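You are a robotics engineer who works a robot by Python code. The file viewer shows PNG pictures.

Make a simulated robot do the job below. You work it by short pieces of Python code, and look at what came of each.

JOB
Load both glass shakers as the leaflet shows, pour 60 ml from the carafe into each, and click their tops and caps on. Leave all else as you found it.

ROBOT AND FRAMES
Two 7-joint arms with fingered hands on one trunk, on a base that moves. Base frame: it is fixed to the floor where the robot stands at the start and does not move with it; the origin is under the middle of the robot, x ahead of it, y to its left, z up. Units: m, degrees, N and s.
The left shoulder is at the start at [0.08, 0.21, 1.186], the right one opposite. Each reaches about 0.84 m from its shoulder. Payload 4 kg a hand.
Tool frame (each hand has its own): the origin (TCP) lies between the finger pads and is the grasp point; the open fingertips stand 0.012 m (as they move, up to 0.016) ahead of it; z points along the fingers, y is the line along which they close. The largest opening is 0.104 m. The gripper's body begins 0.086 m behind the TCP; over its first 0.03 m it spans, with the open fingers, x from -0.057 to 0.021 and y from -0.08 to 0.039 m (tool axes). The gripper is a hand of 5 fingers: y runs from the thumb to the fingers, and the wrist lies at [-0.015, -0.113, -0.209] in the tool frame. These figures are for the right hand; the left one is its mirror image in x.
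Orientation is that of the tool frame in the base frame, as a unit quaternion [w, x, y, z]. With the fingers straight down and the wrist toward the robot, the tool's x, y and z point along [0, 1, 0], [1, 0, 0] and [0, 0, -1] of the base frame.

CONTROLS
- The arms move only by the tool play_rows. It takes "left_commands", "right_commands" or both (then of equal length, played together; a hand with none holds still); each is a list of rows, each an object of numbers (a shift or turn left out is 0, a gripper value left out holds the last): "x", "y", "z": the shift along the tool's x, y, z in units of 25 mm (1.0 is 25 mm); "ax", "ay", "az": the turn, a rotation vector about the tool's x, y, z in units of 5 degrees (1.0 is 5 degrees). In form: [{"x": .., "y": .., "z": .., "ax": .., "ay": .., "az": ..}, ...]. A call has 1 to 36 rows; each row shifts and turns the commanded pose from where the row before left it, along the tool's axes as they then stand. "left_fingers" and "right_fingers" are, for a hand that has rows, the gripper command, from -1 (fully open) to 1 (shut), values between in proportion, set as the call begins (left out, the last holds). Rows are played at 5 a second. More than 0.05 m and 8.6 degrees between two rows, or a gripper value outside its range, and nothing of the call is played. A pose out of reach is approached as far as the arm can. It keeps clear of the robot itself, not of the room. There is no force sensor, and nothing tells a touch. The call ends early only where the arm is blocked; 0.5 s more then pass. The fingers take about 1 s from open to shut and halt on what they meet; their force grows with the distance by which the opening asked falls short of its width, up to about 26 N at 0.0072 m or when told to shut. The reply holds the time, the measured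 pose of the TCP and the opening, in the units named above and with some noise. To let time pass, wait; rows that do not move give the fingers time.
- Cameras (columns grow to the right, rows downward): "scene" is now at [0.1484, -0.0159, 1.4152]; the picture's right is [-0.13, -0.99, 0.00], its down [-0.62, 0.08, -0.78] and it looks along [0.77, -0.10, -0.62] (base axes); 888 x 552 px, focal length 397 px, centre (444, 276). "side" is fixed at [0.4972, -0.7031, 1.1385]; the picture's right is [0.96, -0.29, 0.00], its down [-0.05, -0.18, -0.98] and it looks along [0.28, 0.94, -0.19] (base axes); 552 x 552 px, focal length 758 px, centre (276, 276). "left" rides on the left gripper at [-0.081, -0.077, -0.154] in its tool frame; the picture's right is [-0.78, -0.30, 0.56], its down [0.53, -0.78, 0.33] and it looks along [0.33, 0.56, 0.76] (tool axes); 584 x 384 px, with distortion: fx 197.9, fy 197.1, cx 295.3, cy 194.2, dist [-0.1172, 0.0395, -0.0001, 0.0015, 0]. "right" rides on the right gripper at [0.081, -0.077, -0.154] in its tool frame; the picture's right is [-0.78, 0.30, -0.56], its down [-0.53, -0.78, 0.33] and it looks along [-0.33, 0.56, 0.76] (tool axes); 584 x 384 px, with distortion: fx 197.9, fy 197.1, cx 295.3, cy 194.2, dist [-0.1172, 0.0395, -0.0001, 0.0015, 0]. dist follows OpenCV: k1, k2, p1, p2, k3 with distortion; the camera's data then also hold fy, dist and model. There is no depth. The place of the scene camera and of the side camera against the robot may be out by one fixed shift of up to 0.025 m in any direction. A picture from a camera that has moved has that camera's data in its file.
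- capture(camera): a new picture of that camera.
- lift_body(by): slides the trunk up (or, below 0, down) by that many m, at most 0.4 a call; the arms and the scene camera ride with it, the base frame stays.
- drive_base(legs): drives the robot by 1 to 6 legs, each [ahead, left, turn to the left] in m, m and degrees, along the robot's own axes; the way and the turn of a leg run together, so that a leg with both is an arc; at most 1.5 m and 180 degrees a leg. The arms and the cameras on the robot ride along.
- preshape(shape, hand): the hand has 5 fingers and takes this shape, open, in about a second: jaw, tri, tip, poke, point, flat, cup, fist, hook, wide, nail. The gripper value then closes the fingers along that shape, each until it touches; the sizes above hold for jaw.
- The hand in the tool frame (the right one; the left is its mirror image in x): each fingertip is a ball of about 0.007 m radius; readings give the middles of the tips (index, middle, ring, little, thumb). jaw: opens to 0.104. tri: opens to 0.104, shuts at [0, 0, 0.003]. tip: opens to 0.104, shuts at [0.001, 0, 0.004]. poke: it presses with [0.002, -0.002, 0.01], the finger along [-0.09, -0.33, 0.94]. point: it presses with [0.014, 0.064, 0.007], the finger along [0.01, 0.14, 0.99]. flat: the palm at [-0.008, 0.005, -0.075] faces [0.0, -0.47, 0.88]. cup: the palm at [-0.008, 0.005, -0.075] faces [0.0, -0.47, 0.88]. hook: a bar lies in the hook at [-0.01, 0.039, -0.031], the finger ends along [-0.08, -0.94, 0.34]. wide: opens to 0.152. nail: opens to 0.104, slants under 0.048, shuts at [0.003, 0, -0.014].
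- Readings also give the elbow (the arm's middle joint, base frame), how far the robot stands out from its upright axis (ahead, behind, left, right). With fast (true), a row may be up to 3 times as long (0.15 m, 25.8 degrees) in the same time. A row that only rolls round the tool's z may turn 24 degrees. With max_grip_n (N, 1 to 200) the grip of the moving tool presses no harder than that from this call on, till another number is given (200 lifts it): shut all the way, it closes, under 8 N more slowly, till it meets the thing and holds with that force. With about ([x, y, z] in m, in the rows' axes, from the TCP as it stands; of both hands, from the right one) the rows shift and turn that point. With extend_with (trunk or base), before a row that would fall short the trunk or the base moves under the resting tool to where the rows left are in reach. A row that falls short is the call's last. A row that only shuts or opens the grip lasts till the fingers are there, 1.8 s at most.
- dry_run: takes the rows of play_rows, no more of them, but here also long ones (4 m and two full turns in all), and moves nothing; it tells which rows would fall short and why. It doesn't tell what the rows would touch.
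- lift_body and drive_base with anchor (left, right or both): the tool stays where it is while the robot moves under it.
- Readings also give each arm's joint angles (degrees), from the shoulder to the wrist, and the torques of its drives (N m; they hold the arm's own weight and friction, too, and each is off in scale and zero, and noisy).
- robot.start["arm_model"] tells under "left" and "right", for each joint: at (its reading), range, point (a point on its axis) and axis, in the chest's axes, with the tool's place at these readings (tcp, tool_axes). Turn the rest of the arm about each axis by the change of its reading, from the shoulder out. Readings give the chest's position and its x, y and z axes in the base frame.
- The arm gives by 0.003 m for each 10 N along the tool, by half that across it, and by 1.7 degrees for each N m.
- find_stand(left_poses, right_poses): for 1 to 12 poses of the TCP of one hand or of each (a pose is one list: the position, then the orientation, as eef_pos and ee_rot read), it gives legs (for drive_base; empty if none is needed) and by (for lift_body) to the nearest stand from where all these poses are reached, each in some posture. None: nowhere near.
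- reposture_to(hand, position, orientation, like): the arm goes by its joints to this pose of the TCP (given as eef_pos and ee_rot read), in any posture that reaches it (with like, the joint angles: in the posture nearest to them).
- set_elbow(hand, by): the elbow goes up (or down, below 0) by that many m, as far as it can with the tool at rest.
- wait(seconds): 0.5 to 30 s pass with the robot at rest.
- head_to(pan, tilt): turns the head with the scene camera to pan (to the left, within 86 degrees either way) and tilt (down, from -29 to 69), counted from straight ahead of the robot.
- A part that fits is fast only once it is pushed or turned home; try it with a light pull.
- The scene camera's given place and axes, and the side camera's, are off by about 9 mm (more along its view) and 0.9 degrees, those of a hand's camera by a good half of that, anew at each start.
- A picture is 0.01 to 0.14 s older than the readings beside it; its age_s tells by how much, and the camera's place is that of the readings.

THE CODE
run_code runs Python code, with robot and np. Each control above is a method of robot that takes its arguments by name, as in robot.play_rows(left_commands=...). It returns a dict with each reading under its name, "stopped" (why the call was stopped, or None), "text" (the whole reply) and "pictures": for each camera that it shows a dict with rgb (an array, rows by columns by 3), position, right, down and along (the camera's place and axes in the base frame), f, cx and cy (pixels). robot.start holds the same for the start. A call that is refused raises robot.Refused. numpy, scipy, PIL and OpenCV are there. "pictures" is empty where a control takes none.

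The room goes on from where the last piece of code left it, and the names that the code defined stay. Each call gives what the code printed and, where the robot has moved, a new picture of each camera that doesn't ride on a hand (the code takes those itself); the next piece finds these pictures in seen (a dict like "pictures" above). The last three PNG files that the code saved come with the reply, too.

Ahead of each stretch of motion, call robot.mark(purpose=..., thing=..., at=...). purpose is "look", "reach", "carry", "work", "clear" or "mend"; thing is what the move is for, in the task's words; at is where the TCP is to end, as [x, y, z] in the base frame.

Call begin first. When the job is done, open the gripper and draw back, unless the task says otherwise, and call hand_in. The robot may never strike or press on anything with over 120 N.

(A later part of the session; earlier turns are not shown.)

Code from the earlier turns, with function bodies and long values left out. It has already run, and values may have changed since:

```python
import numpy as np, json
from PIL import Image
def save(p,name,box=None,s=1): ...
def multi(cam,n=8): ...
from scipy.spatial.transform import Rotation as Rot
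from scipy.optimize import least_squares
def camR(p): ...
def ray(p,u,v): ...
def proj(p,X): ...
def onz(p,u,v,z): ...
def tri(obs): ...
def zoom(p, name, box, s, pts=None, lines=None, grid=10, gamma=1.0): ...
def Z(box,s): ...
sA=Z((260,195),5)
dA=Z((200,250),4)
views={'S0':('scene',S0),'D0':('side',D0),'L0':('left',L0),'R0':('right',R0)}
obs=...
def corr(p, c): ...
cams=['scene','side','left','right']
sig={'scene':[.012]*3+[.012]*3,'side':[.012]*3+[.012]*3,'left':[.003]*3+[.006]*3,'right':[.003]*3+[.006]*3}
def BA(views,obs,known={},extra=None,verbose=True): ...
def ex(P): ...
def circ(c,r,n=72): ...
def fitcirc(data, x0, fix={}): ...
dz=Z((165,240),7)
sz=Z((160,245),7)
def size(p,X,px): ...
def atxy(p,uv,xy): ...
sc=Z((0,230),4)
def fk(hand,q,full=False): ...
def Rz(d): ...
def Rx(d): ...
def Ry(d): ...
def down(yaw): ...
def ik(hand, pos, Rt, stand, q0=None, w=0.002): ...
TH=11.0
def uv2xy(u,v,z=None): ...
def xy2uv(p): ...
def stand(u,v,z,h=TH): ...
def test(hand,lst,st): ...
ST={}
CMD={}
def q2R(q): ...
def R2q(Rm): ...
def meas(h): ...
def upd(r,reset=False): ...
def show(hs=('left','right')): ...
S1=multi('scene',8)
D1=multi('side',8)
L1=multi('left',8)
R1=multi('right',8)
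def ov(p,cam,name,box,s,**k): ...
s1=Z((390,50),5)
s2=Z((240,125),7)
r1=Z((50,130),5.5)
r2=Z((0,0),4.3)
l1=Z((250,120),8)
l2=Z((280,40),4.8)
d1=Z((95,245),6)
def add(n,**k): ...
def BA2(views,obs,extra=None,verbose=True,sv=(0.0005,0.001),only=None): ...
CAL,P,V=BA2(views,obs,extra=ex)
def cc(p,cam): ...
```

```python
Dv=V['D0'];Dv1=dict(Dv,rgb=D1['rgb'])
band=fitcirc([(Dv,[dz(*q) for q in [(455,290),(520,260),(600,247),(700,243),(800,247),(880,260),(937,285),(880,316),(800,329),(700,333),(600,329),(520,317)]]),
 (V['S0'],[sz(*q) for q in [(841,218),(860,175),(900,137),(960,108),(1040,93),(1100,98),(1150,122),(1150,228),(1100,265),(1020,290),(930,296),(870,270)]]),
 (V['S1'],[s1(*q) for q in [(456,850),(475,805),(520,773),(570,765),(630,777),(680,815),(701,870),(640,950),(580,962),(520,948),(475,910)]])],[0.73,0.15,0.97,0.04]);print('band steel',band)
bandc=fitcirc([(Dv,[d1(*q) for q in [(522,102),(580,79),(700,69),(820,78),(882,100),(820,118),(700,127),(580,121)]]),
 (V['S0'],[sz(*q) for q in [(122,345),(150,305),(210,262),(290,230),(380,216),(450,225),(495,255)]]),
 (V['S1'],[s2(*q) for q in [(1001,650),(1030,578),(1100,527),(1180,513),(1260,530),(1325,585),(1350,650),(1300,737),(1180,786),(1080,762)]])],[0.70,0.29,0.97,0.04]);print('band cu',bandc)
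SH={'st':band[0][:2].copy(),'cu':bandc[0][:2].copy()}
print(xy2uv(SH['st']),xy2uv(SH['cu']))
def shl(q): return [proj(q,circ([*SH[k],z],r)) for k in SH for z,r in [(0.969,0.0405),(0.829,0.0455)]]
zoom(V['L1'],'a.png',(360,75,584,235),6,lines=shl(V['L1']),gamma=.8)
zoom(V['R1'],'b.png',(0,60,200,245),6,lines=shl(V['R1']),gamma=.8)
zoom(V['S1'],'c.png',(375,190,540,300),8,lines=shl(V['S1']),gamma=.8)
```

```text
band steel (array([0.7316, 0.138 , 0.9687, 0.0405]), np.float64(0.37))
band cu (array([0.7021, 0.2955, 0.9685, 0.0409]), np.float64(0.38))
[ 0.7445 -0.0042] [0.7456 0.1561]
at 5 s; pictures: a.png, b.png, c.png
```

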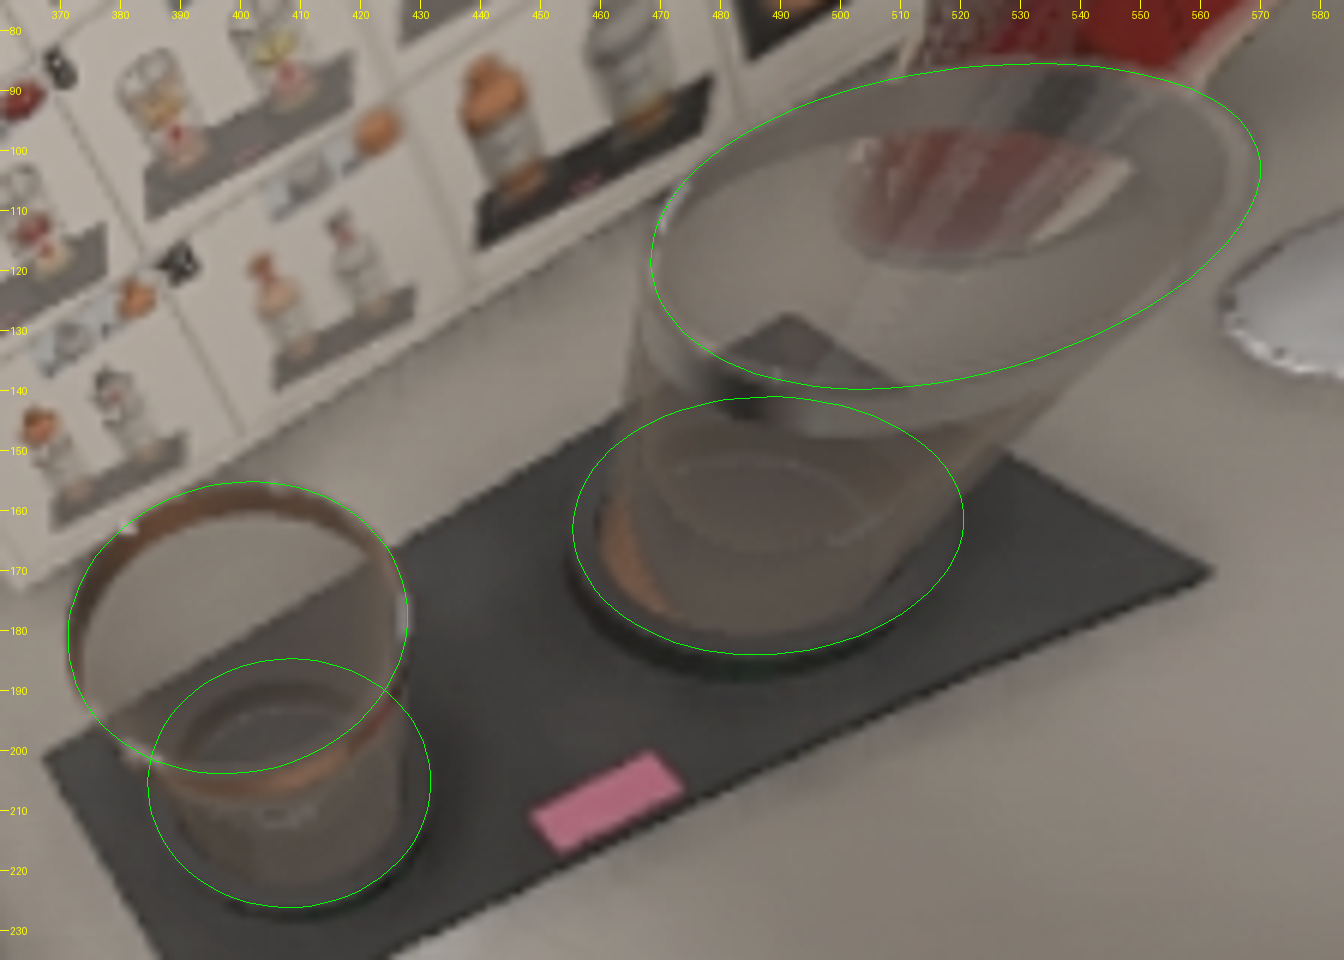

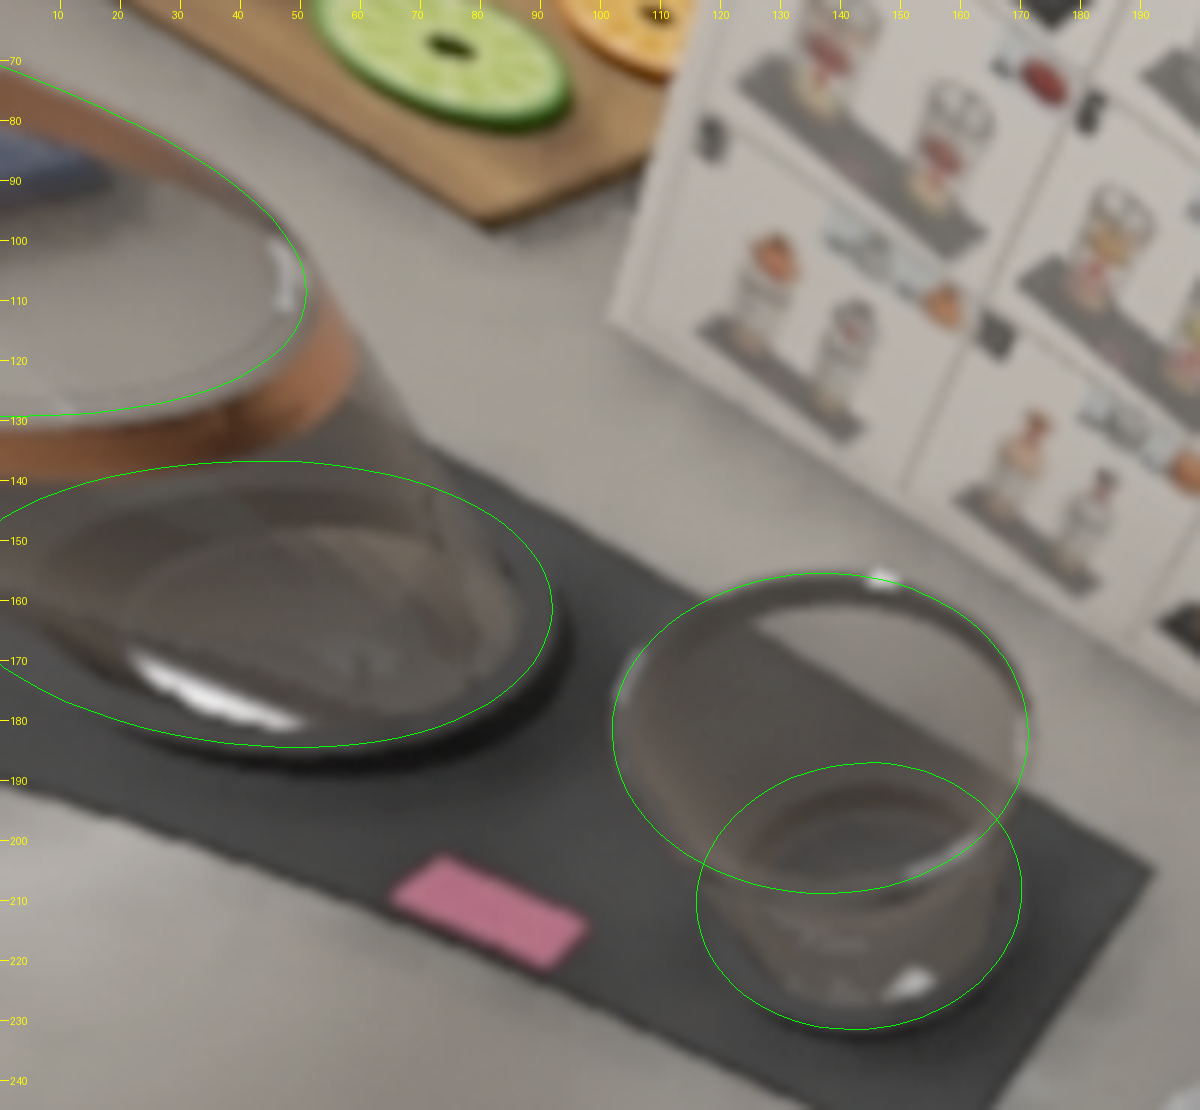

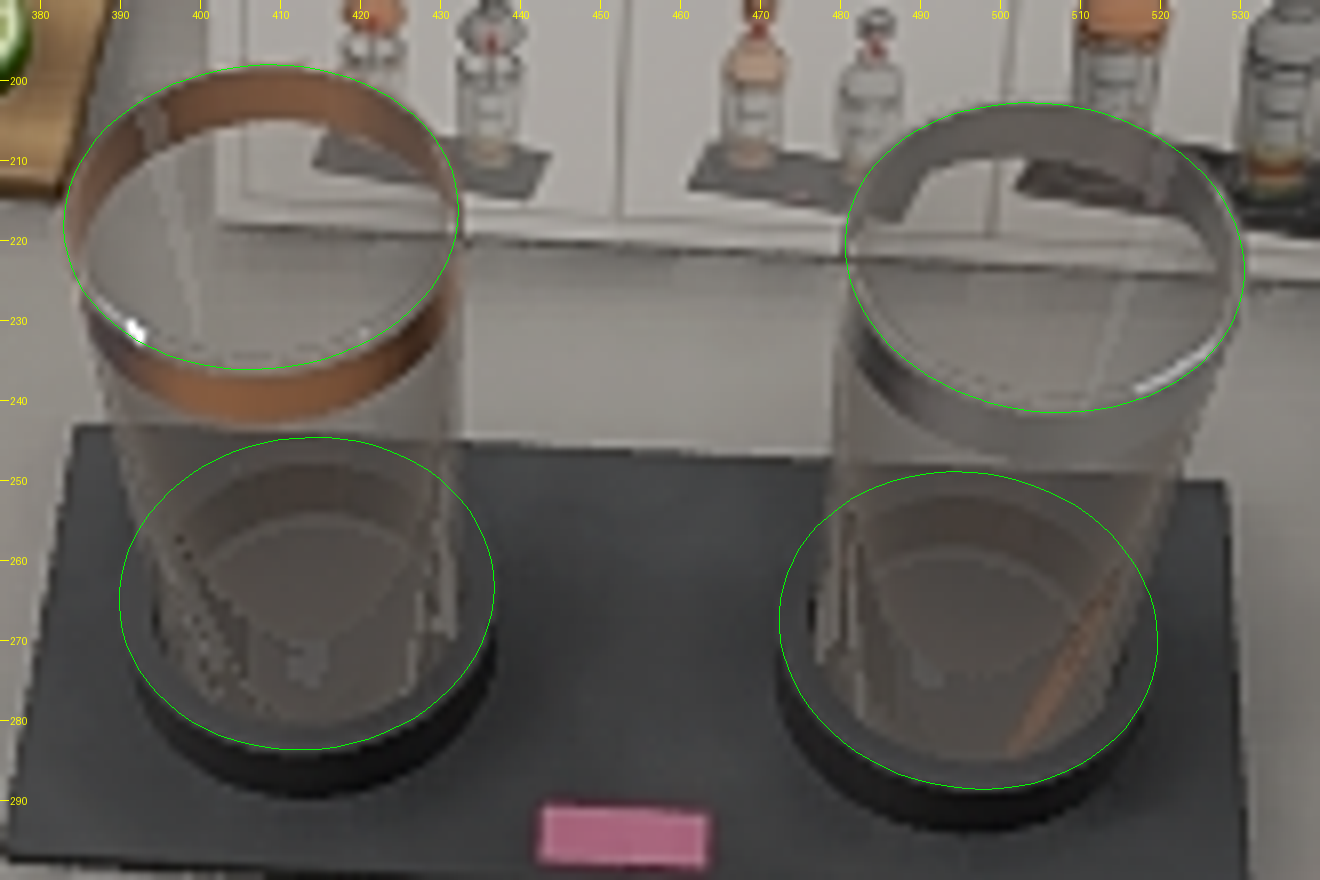

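```python
def ang(Ra,Rb): return np.degrees(np.linalg.norm(Rot.from_matrix(Ra.T@Rb).as_rotvec()))
def slerp(Ra,Rb,t): return Ra@Rot.from_rotvec(t*Rot.from_matrix(Ra.T@Rb).as_rotvec()).as_matrix()
def dense(start,wps):
    # wps: (pos,R,step m per row,blend m)
    ps=[np.array(start[0])]+[np.array(w[0],float) for w in wps];Rs=[start[1]]+[w[1] for w in wps]
    vs=[w[2] if len(w)>2 else 0.04 for w in wps];bl=[0]+[w[3] if len(w)>3 else 0.05 for w in wps];n=len(wps)
    Ls=[max(np.linalg.norm(ps[i+1]-ps[i]),ang(Rs[i],Rs[i+1])*0.003,1e-6) for i in range(n)]
    at=lambda i,t:(ps[i]+(ps[i+1]-ps[i])*t,slerp(Rs[i],Rs[i+1],t))
    tin=[0]*n;tout=[1]*n
    for i in range(1,n):
        tout[i-1]=1-min(bl[i]/Ls[i-1],0.5 if i>1 else 0.9);tin[i]=min(bl[i]/Ls[i],0.5 if i<n-1 else 0.9)
    out=[]
    for i in range(n):
        for t in np.linspace(tin[i],tout[i],40):out.append((*at(i,t),vs[i]))
        if i<n-1:
            a=at(i,tout[i]);b=at(i+1,tin[i+1])
            for t in np.linspace(0,1,32)[1:-1]:
                p=(1-t)**2*a[0]+2*t*(1-t)*ps[i+1]+t*t*b[0]
                out.append((p,slerp(slerp(a[1],Rs[i+1],t),slerp(Rs[i+1],b[1],t),t),vs[i]*(1-t)+vs[i+1]*t))
    return out
def timed(dn,n=None,acc=0.014,wmax=7.0):
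    ds=np.array([max(np.linalg.norm(b[0]-a[0]),ang(a[1],b[1])*0.04/wmax,1e-9) for a,b in zip(dn,dn[1:])])
    v=np.array([d[2] for d in dn],float);v[0]=v[-1]=0
    for i in range(1,len(v)):v[i]=min(v[i],np.sqrt(v[i-1]**2+2*acc*ds[i-1]))
    for i in range(len(v)-2,-1,-1):v[i]=min(v[i],np.sqrt(v[i+1]**2+2*acc*0.7*ds[i]))
    T=np.r_[0,np.cumsum(2*ds/(v[1:]+v[:-1]+1e-12))]
    N=max(int(np.ceil(T[-1])),n or 1);res=[]
    for k in range(1,N+1):
        t=T[-1]*k/N;i=min(max(np.searchsorted(T,t)-1,0),len(ds)-1);f=min(1,(t-T[i])/max(T[i+1]-T[i],1e-12))
        res.append((dn[i][0]+(dn[i+1][0]-dn[i][0])*f,slerp(dn[i][1],dn[i+1][1],f)))
    res[-1]=(dn[-1][0],dn[-1][1])
    return res
def torows(start,poses):
    rows=[];p,Rm=start
    for p2,R2 in poses:
        d=Rm.T@(p2-p)/0.025;w=np.degrees(Rot.from_matrix(Rm.T@R2).as_rotvec())/5
        rows.append(dict(zip(('x','y','z','ax','ay','az'),[float(round(a,5)) for a in np.r_[d,w]])));p,Rm=p2,R2
    return rows
def gval(w): return float(np.clip(1-2*w/0.104,-1,1))
def plan(left=None,right=None):
    W={h:w for h,w in(('left',left),('right',right)) if w is not None}
    dn={h:dense(CMD[h],W[h]) for h in W};N=max(len(timed(dn[h])) for h in W)
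    return {h:timed(dn[h],N) for h in W}
def play(PS,lf=None,rf=None,dry=False,**kw):
    rows={h:torows(CMD[h],PS[h]) for h in PS};N=len(next(iter(rows.values())))
    if dry:
        r=robot.dry_run(**{h+'_commands':rows[h][:36] for h in rows});print(N,'rows;',r['text']);return r
    for i in range(0,N,36):
        a={h+'_commands':rows[h][i:i+36] for h in rows}
        if i==0:
            if lf is not None:a['left_fingers']=lf
            if rf is not None:a['right_fingers']=rf
        r=upd(robot.play_rows(**a,**kw))
        for h in PS:CMD[h]=PS[h][min(i+36,N)-1]
        bad=[h for h in PS if np.linalg.norm(meas(h)[0]-CMD[h][0])>0.008]
        if r['stopped'] or bad:
            print('SHORT',bad,r['text'][:600])
            for h in PS:CMD[h]=meas(h)
            raise RuntimeError('short')
    return r
def move(left=None,right=None,**k): return play(plan(left,right),**k)
def grip(h,val,n=1,**kw):
    return play({h:[CMD[h]]*n},**{h[0]+'f':val},**kw)
def pics(cs=('scene','side','left','right'),n=4): return {c:cc(multi(c,n),c) for c in cs}
def tips(h):
    p,Rm=meas(h);return p+np.array(ST[h+'_fingertips'])@Rm.T
def around(q,X,name,half=60,s=7,**k):
    u,v=proj(q,X)[0];H,W=q['rgb'].shape[:2]
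    u0=int(np.clip(u-half,0,W-2*half));v0=int(np.clip(v-half,0,H-2*half));box=(u0,v0,u0+2*half,v0+2*half)
    return zoom(q,name,box,s,**k),box
def panel(Q,X,name,half=55,s=6,pts=None,lines=None,gamma=0.75):
    ims=[];bx={}
    for c,q in Q.items():
        im,box=around(q,X,None,half,s,pts=None if pts is None else proj(q,pts),lines=None if lines is None else [proj(q,l) for l in lines],gamma=gamma);ims.append(im);bx[c]=box[:2]
    cols=2 if len(ims)>1 else 1;w=ims[0].width;out=Image.new('RGB',(w*cols,w*((len(ims)+cols-1)//cols)))
    for i,im in enumerate(ims):out.paste(im,((i%cols)*w,(i//cols)*w))
    out.save(name);print(name,bx,'scale',s,'tile',w)
    def px(c,x,y):
        i=list(Q).index(c);return (Q[c],bx[c][0]+(x-(i%cols)*w)/s,bx[c][1]+(y-(i//cols)*w)/s)
    return px
robot.mark(purpose='reach',thing='skewer',at=[0.7436,-0.0107,0.966])
upd(robot.preshape(shape='tip',hand='right'));print(ST['right_fingertips'])
A=(P['Abase']+P['Atip'])/2
Rsk=down(TH+20)
move(right=[(np.r_[A[:2],1.01],Rsk,0.035)],left=[(uv2xy(0.72,0.42,1.09),down(TH-10))],dry=True)
```

```text
[[-0.0001, 0.058, 0.0019], [-0.0089, -0.0034, -0.0426], [-0.0247, -0.0074, -0.0509], [-0.0374, -0.0093, -0.0564], [-0.0007, -0.059, 0.0024]]
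8 rows; every row is in reach
left fingertips at the last pose, as now bent (base frame): [[0.684, 0.546, 1.089], [0.685, 0.563, 1.088], [0.685, 0.58, 1.092], [0.682, 0.595, 1.111], [0.567, 0.549, 1.09]]
right fingertips at the last pose, as now bent (base frame): [[0.792, 0.02, 1.008], [0.744, -0.02, 1.055], [0.749, -0.035, 1.061], [0.754, -0.046, 1.069], [0.691, -0.041, 1.008]]
at 7 s; pictures: scene, side
```

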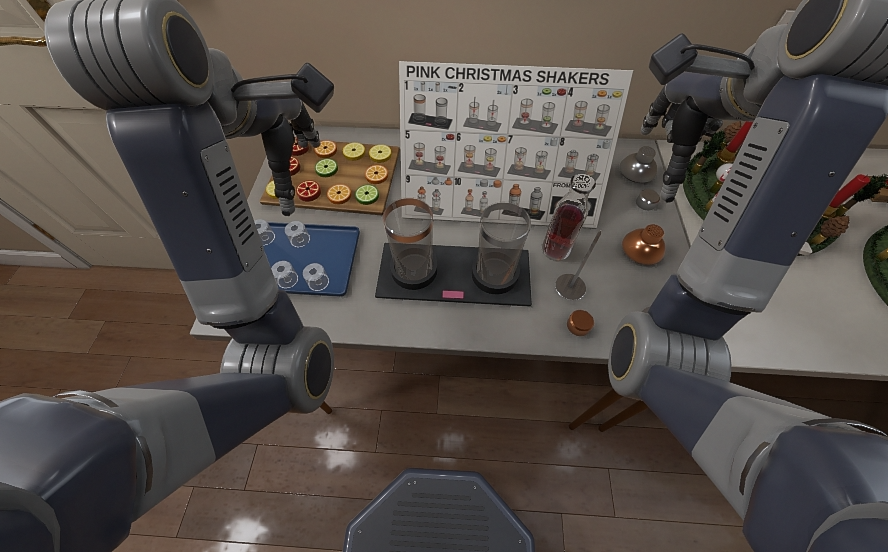

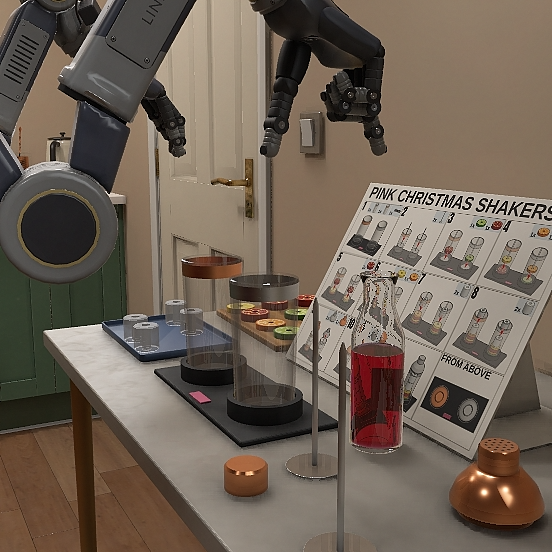

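```python
robot.mark(purpose='reach',thing='skewer',at=[float(A[0]),float(A[1]),0.965])
move(right=[(np.r_[A[:2],1.02],Rsk,0.035,0.03),(np.r_[A[:2],0.965],Rsk,0.015)],left=[(uv2xy(0.72,0.42,1.09),down(TH-10))],rf=gval(0.032))
show();print(ST['right_fingertips'])
Q=pics(('scene','side','right'))
px=panel(Q,np.r_[A[:2],0.965],'a.png',half=45,s=7,pts=np.r_[tips('right')[[0,4]],[P['Atip']]])
```

```text
left pos [0.6257 0.5499 1.0923] uv [0.7191 0.4204] err mm [-0.9  0.2  2.3] deg [ 0.24 -0.08  0.13] w 0.1039 
   q [11.1, 44.5, 20.1, 96.9, 9.2, -109.5, -34.6] elbow [0.47  0.322] 1.0687
right pos [ 0.7426 -0.0113  0.9641] uv [ 0.7268 -0.1528] err mm [-1.  -0.7 -0.9] deg [-0.1   0.06 -0.08] w 0.033 
   q [9.0, 22.7, 4.6, 96.9, 17.4, -87.4, -28.9] elbow [ 0.38  -0.142] 1.0113
t 9.8 base [0.181, 0.1147, 11.3] chest [0.1838, 0.1159, 1.2958]
[[0.001, 0.0226, 0.0041], [-0.0091, -0.0045, -0.0475], [-0.0242, -0.0074, -0.0555], [-0.0363, -0.0082, -0.0622], [0.0, -0.0237, 0.0037]]
a.png {'scene': (553, 190), 'side': (270, 266), 'right': (249, 183)} scale 7 tile 630
at 10 s; pictures: scene, side, a.png
```

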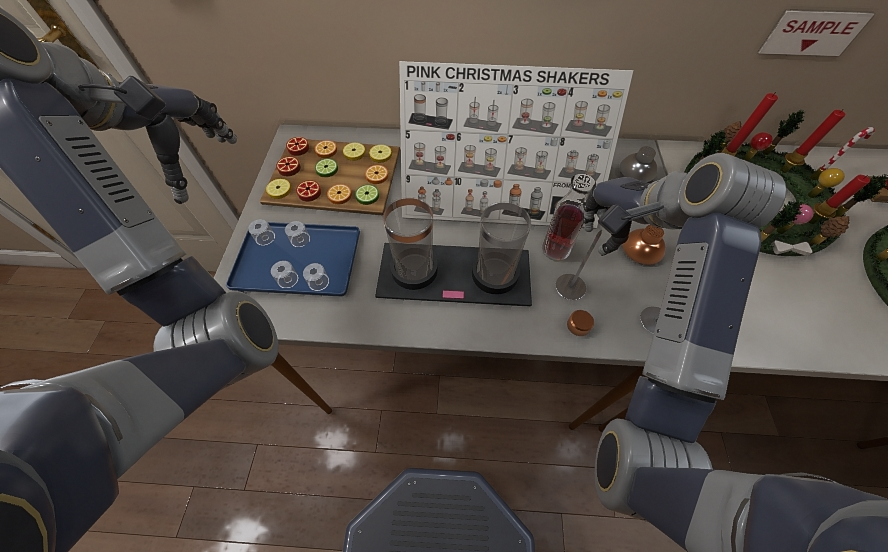

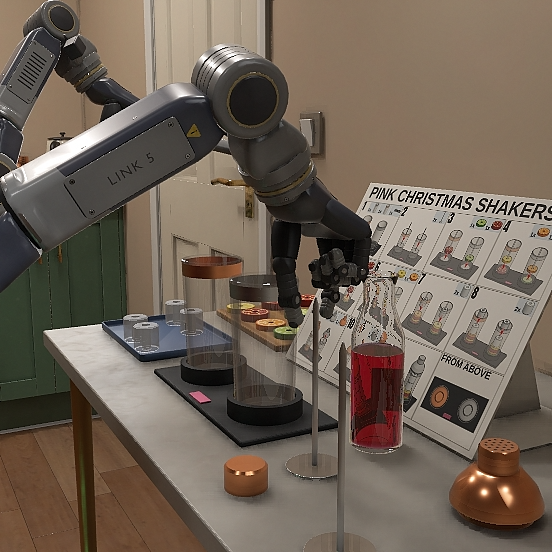

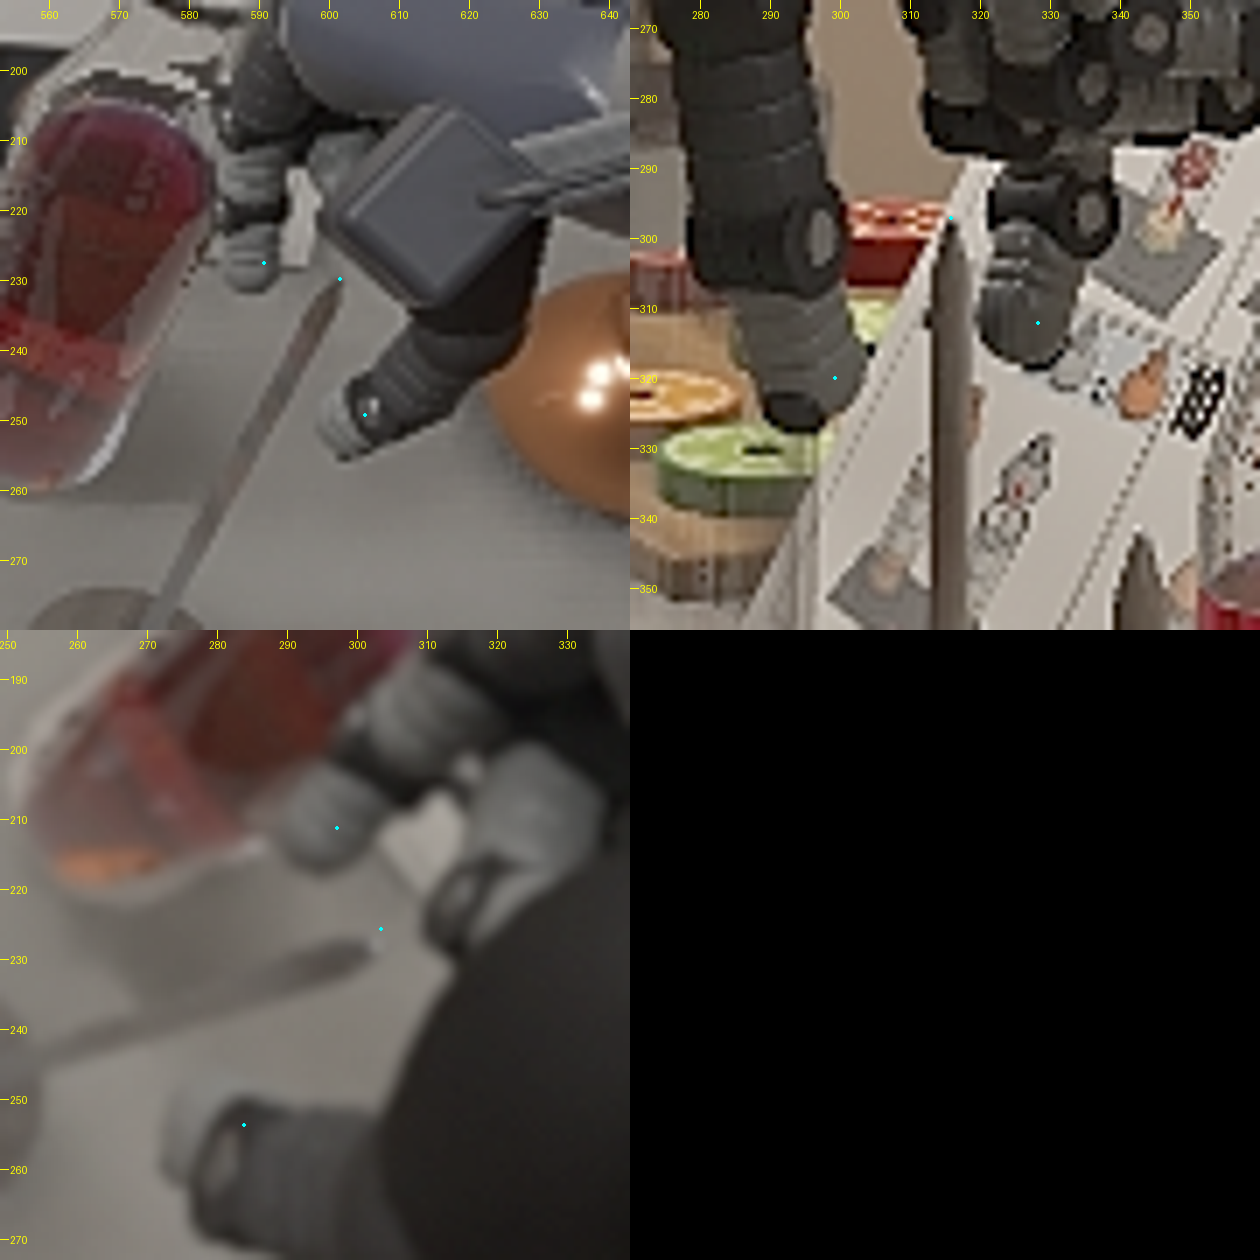

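```python
robot.mark(purpose='reach',thing='skewer',at=[float(A[0]),float(A[1]),0.965])
grip('right',1.0,max_grip_n=7.5)
show(['right']);print(ST['right_fingertips'])
Q=pics(('scene','side','right'))
px=panel(Q,np.r_[A[:2],0.965],'a.png',half=45,s=7,pts=np.r_[tips('right')[[0,4]],[P['Atip']]])
print(Q['scene']['position'],V['S1']['position'],Q['scene']['along'],V['S1']['along'])
```

```text
right pos [ 0.7427 -0.0112  0.9642] uv [ 0.7269 -0.1527] err mm [-0.9 -0.6 -0.8] deg [-0.1   0.06 -0.08] w 0.0 
   q [9.0, 22.7, 4.6, 96.8, 17.4, -87.5, -28.9] elbow [ 0.38  -0.142] 1.0113
t 11.7 base [0.181, 0.1147, 11.3] chest [0.1838, 0.1159, 1.2958]
[[0.0015, 0.003, 0.004], [-0.0084, -0.0045, -0.0483], [-0.0256, -0.0063, -0.0561], [-0.0372, -0.0085, -0.0627], [0.0002, -0.0069, 0.0028]]
a.png {'scene': (553, 190), 'side': (270, 266), 'right': (249, 183)} scale 7 tile 630
[0.3041 0.1318 1.4723] [0.3043 0.1311 1.4722] [ 0.5093  0.1316 -0.8505] [ 0.5093  0.1317 -0.8504]
at 12 s; pictures: scene, side, a.png
```

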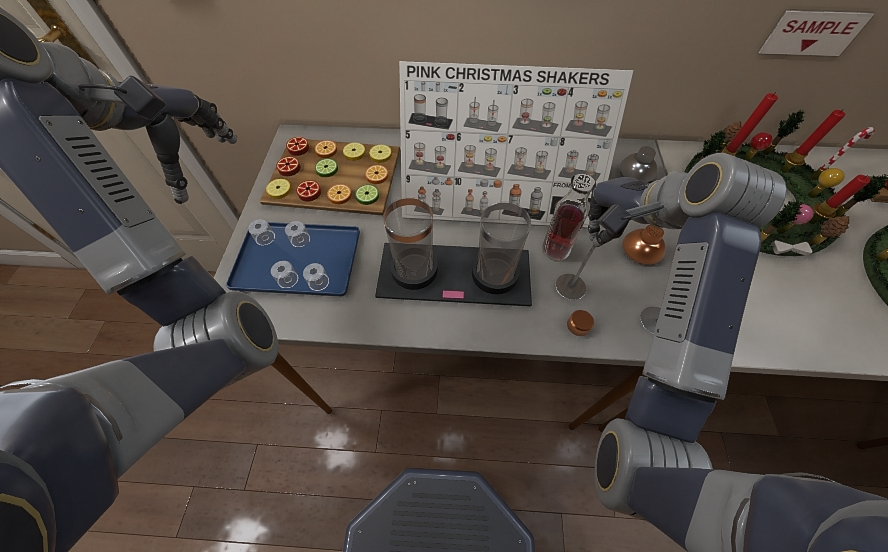

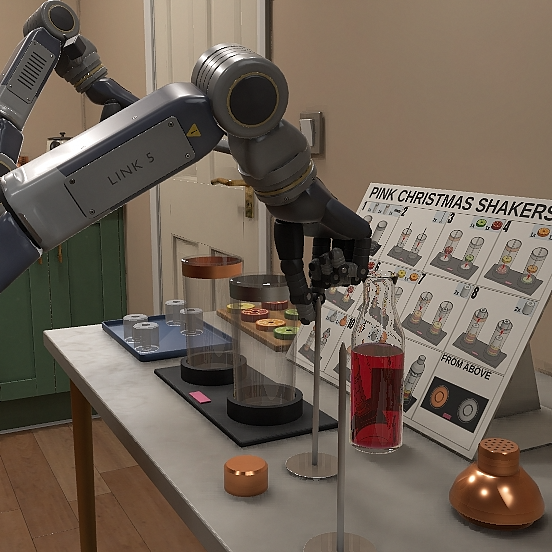

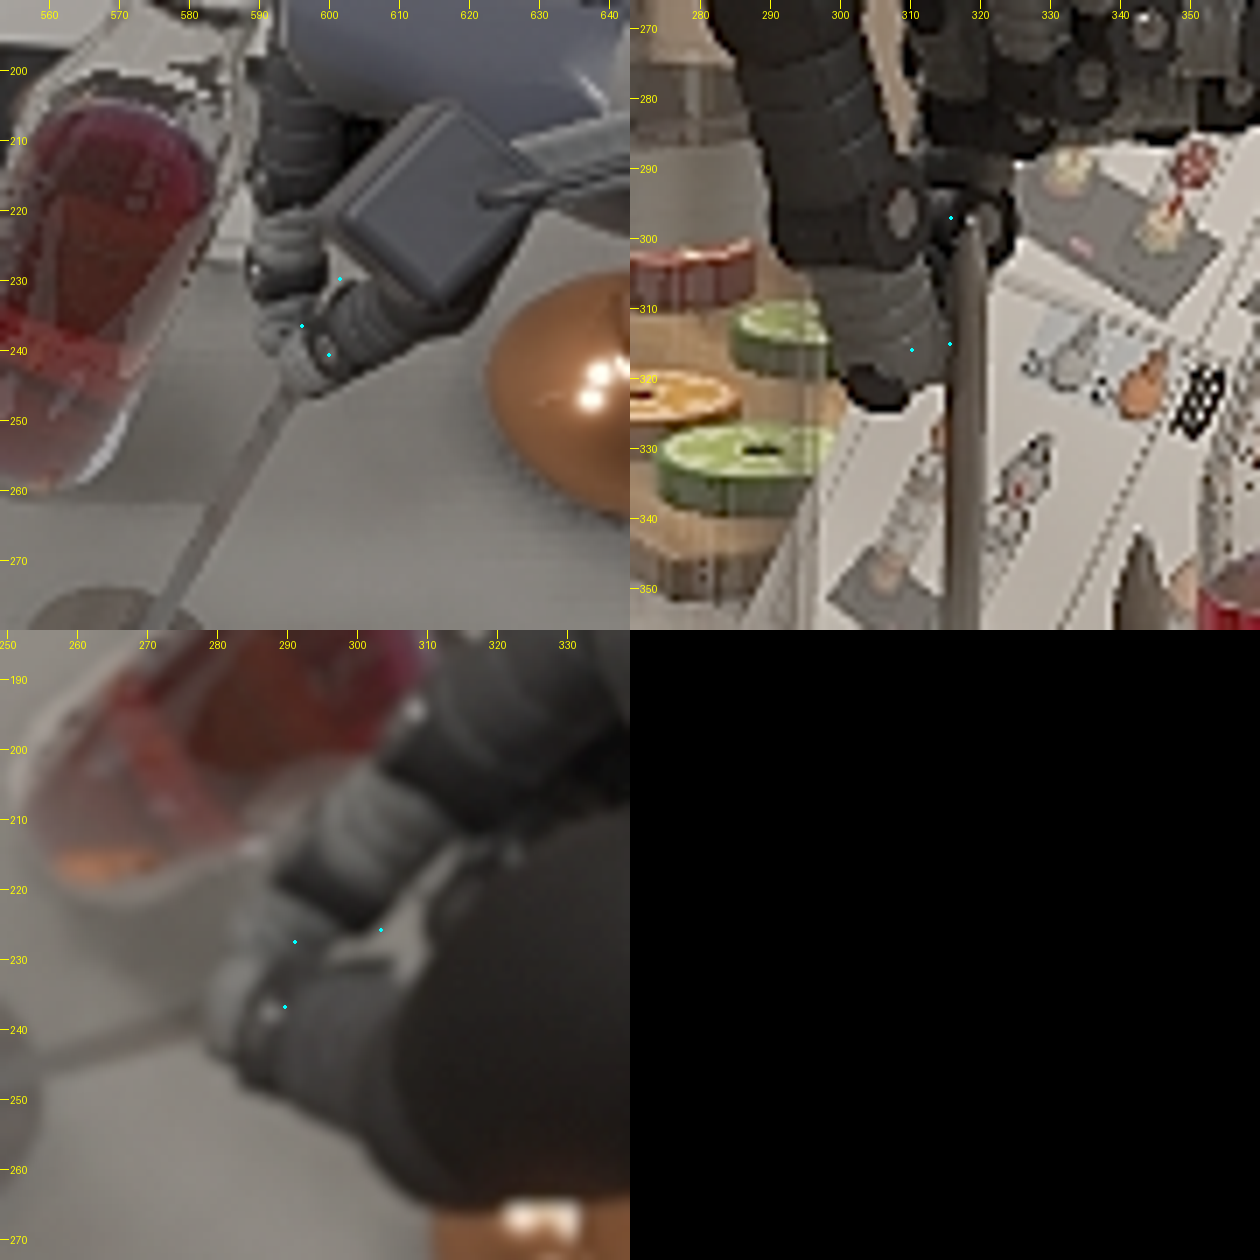

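```python
robot.mark(purpose='mend',thing='skewer',at=[float(A[0]),float(A[1]),0.965])
grip('right',gval(0.018))
p0,R0_=CMD['right']
move(right=[(p0+R0_@[-0.0032,0.0005,0],R0_,0.01)])
show(['right']);print(ST['right_fingertips'])
Q=pics(('scene','side','right'),8)
px=panel(Q,np.r_[A[:2],0.965],'a.png',half=32,s=10,pts=np.r_[tips('right')[[0,4]],[P['Atip']],[np.r_[A[:2],0.96]]],gamma=.6)
```

```text
right pos [ 0.7449 -0.0123  0.9653] uv [ 0.7289 -0.1542] err mm [-0.8  0.8  0.3] deg [-0.1   0.06 -0.08] w 0.0189 
   q [9.3, 23.3, 4.7, 96.2, 17.5, -87.5, -29.3] elbow [ 0.38  -0.146] 1.0125
t 13.4 base [0.181, 0.1147, 11.3] chest [0.184, 0.1159, 1.2958]
[[0.0007, 0.0151, 0.0032], [-0.0094, -0.004, -0.0463], [-0.0258, -0.0066, -0.0557], [-0.0362, -0.0082, -0.0627], [0.0004, -0.0168, 0.0031]]
a.png {'scene': (566, 203), 'side': (283, 279), 'right': (259, 198)} scale 10 tile 640
at 13 s; pictures: scene, side, a.png
```

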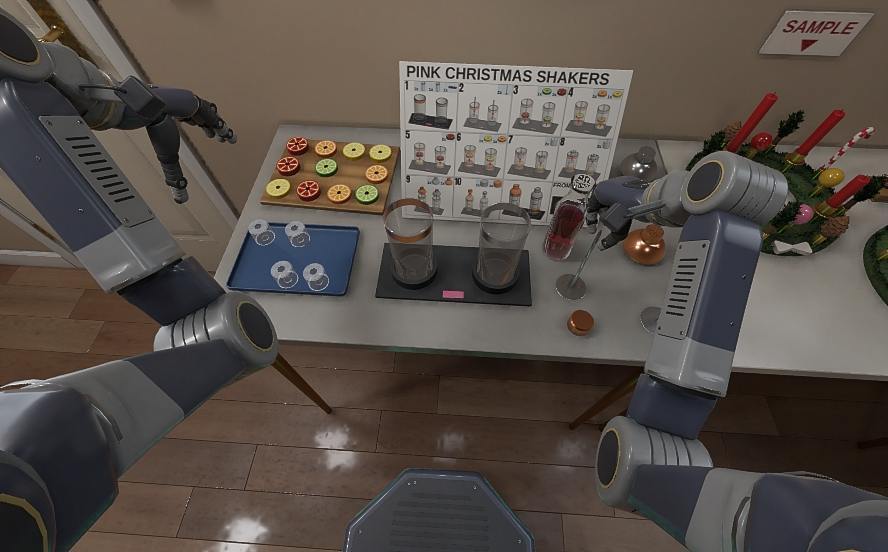

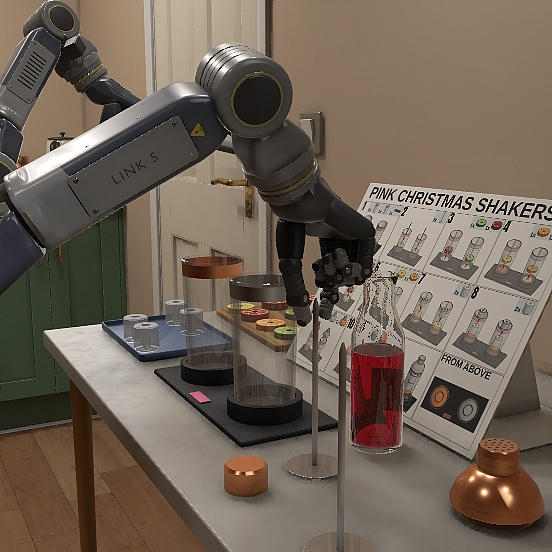

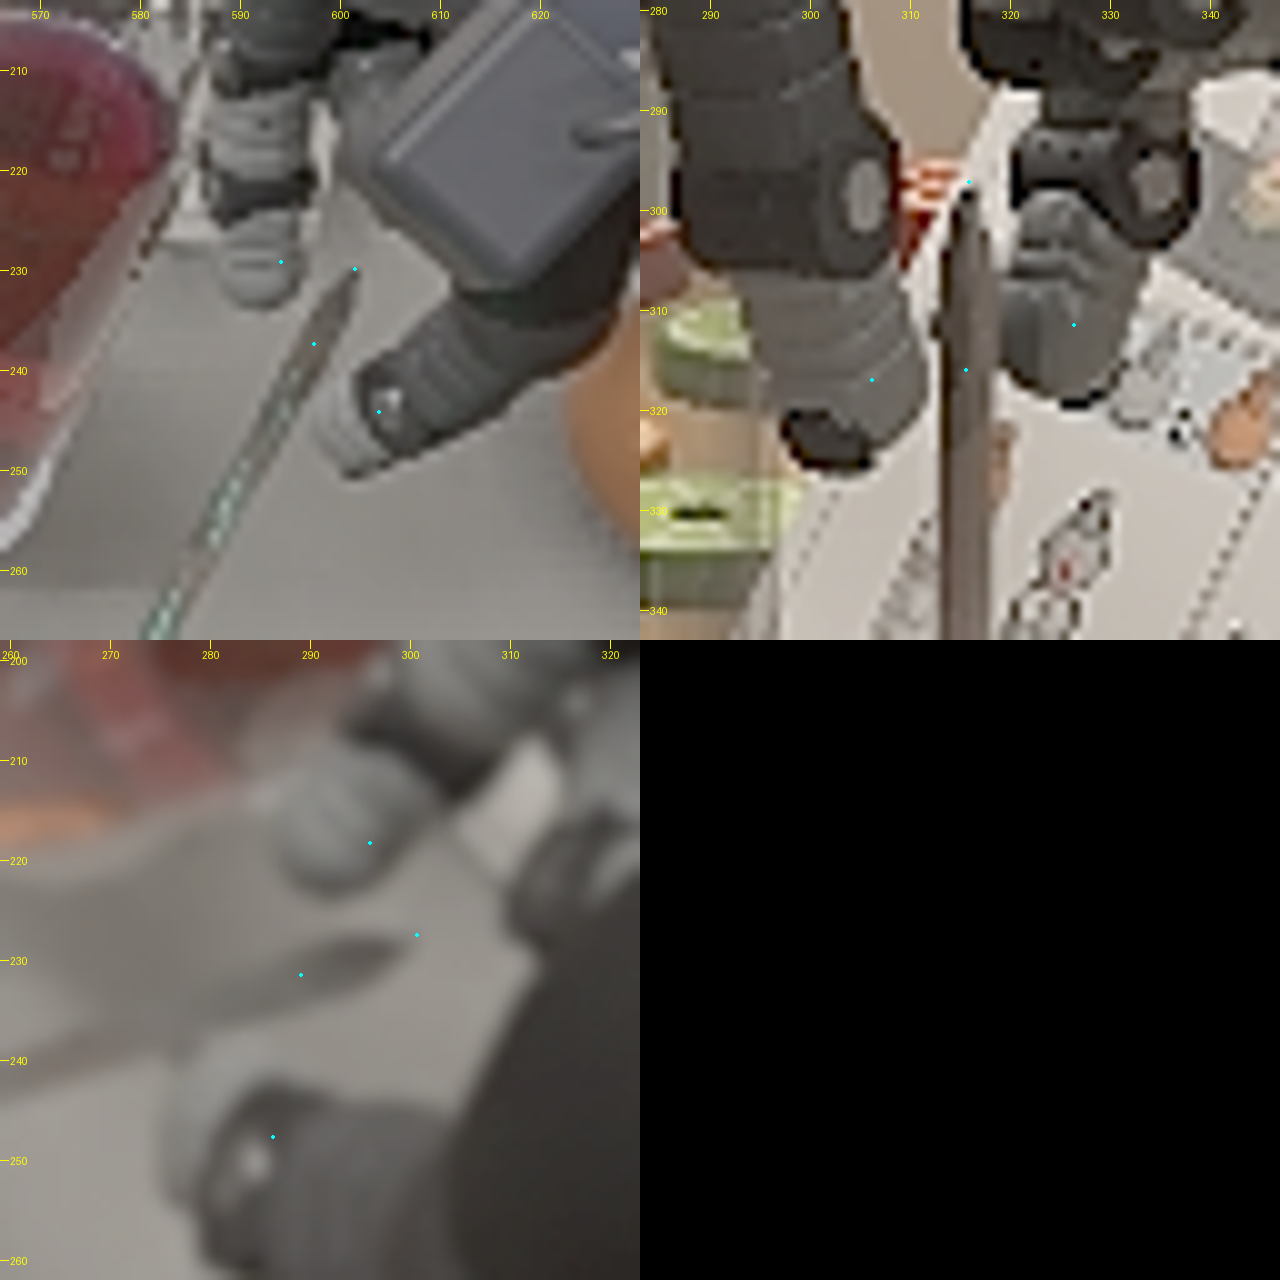

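```python
X,e=tri([px('scene',260,262),px('side',1064,337),px('right',332,830)]);p,Rm=meas('right')
print('index in tool',Rm.T@(X-p),e,'rod',Rm.T@(np.r_[A[:2],0.96]-p))
p0,R0_=CMD['right']
move(right=[(p0+R0_@[-0.0013,0,0],R0_,0.01)])
grip('right',1.0,max_grip_n=7.5)
show(['right']);print(ST['right_fingertips'])
Q=pics(('scene','side','right'),6)
px=panel(Q,np.r_[A[:2],0.965],'a.png',half=32,s=10,pts=np.r_[tips('right')[[0,4]],[P['Atip']],[np.r_[A[:2],0.96]]],gamma=.6)
```

```text
index in tool [0.0034 0.0164 0.0052] [0.0008 0.0003 0.0011] rod [ 0.0021 -0.0003  0.0053]
right pos [ 0.7438 -0.0129  0.9653] uv [ 0.7277 -0.1546] err mm [-2.5  1.3  0.3] deg [-0.1   0.06 -0.08] w 0.0044 
   q [9.4, 23.2, 4.8, 96.1, 17.6, -87.4, -29.5] elbow [ 0.38  -0.146] 1.0125
t 15.3 base [0.181, 0.1147, 11.3] chest [0.1839, 0.1158, 1.2957]
[[0.0009, 0.0074, 0.0036], [-0.0089, -0.0026, -0.0522], [-0.0244, -0.0063, -0.0601], [-0.0362, -0.0084, -0.0661], [-0.0001, -0.0092, 0.0025]]
a.png {'scene': (566, 203), 'side': (283, 279), 'right': (259, 196)} scale 10 tile 640
at 15 s; pictures: scene, side, a.png
```

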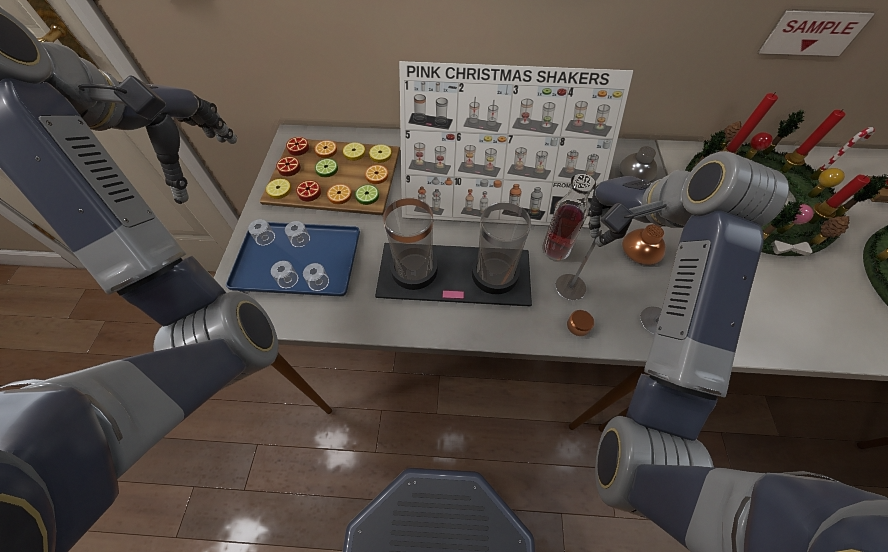

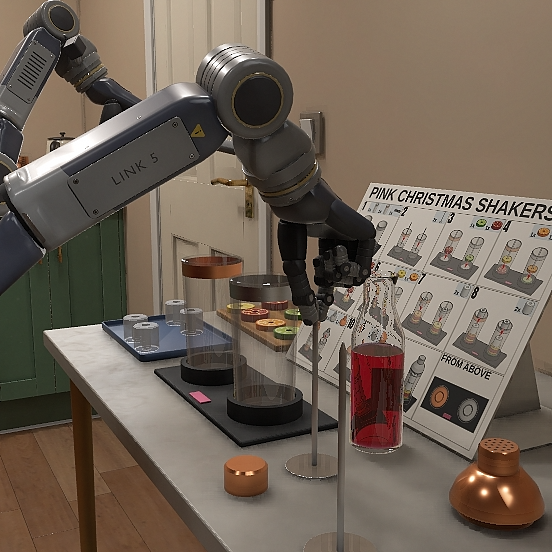

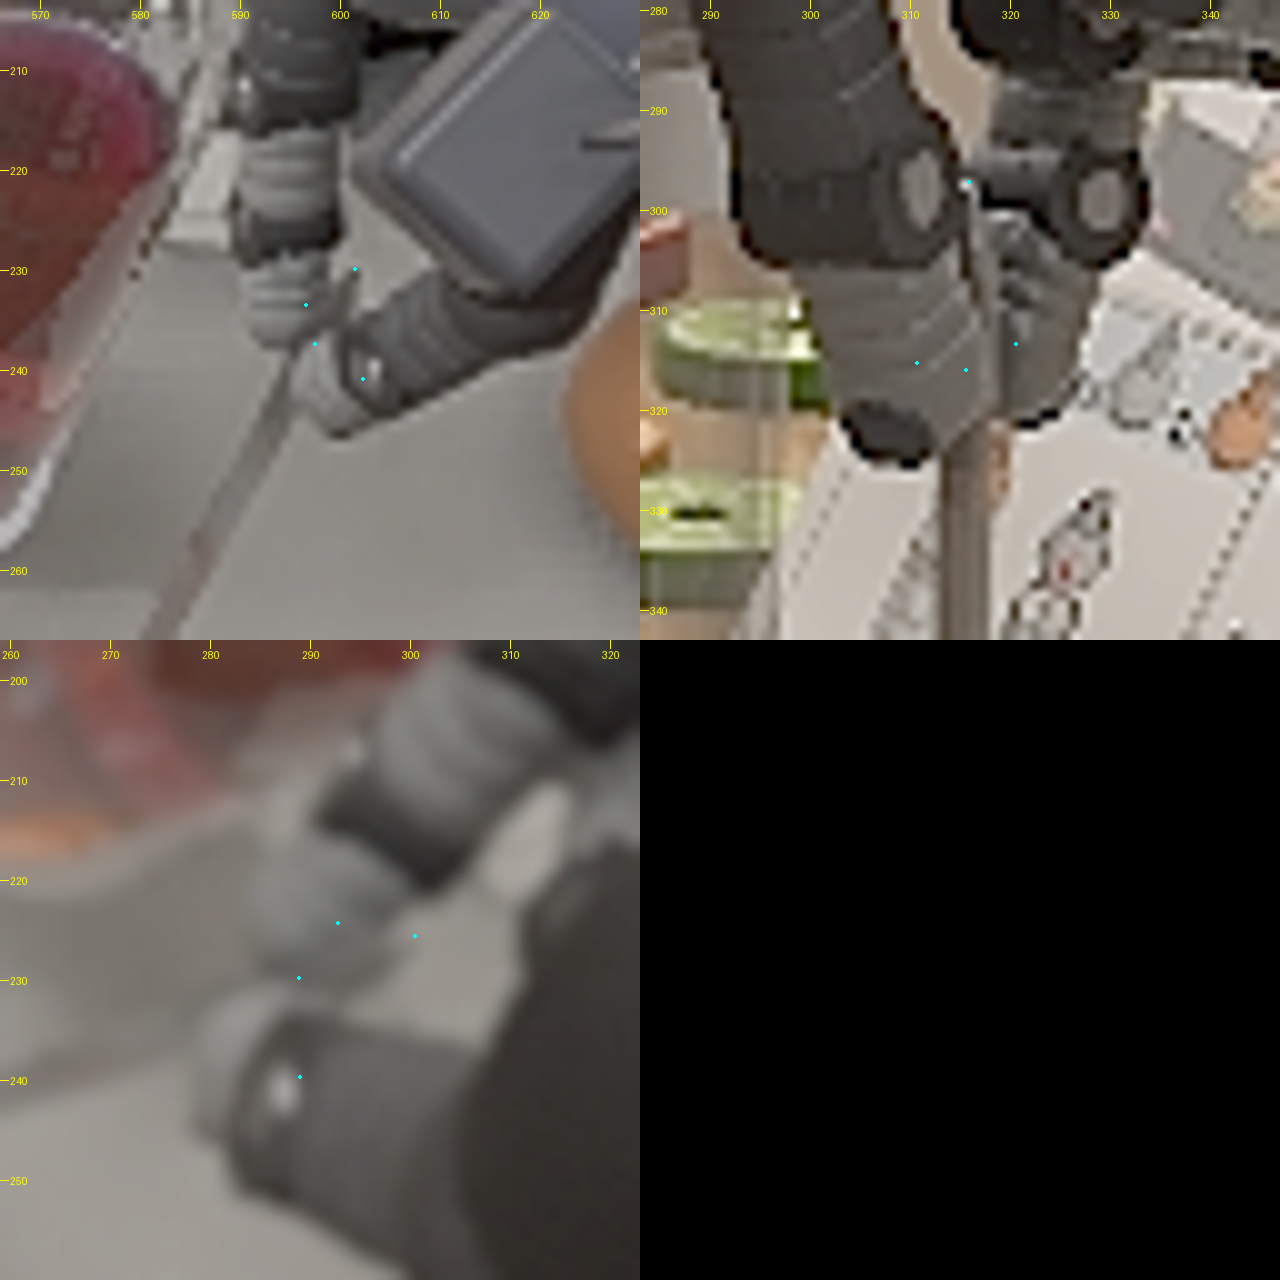

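```python
offsk=CMD['right'][0]-np.r_[A[:2],0.799]   # TCP relative to the disc's underside
print(offsk)
cu=np.r_[SH['cu'],0];st_=np.r_[SH['st'],0]
up=lambda z:np.array([0,0,z])
p0=CMD['right'][0]
W=[(p0+up(0.025),Rsk,0.012,0.0),(p0+up(0.2),Rsk,0.035,0.02),(cu+offsk+up(0.999),Rsk,0.035,0.01),(cu+offsk+up(0.982),Rsk,0.015)]
r=move(right=W,dry=True)
if 'every row is in reach' in r['text']:
    robot.mark(purpose='carry',thing='skewer',at=(cu+offsk+up(0.815)).tolist())
    move(right=W);show(['right'])
    Q=pics(('scene','side','right'),4)
    px=panel(Q,cu+up(0.98),'a.png',half=53,s=6,lines=[circ(cu+up(0.984),0.03),np.array([cu+up(0.984),cu+up(1.16)])],gamma=.7)
```

```text
[ 0.0027 -0.0036  0.166 ]
19 rows; every row is in reach
right fingertips at the last pose, as now bent (base frame): [[0.71, 0.297, 1.144], [0.706, 0.284, 1.2], [0.711, 0.268, 1.208], [0.716, 0.258, 1.214], [0.696, 0.288, 1.146]]
right pos [0.7035 0.2929 1.1469] uv [0.7465 0.1533] err mm [-1.4  1.  -1.1] deg [-0.1   0.06 -0.08] w 0.0037 
   q [-17.0, 60.6, -23.4, 80.8, 10.6, -101.8, 21.9] elbow [ 0.526 -0.061] 1.1328
t 20.2 base [0.181, 0.1147, 11.3] chest [0.1841, 0.1166, 1.2966]
a.png {'scene': (354, 159), 'side': (158, 199), 'right': (181, 195)} scale 6 tile 636
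at 20 s; pictures: scene, side, a.png
```

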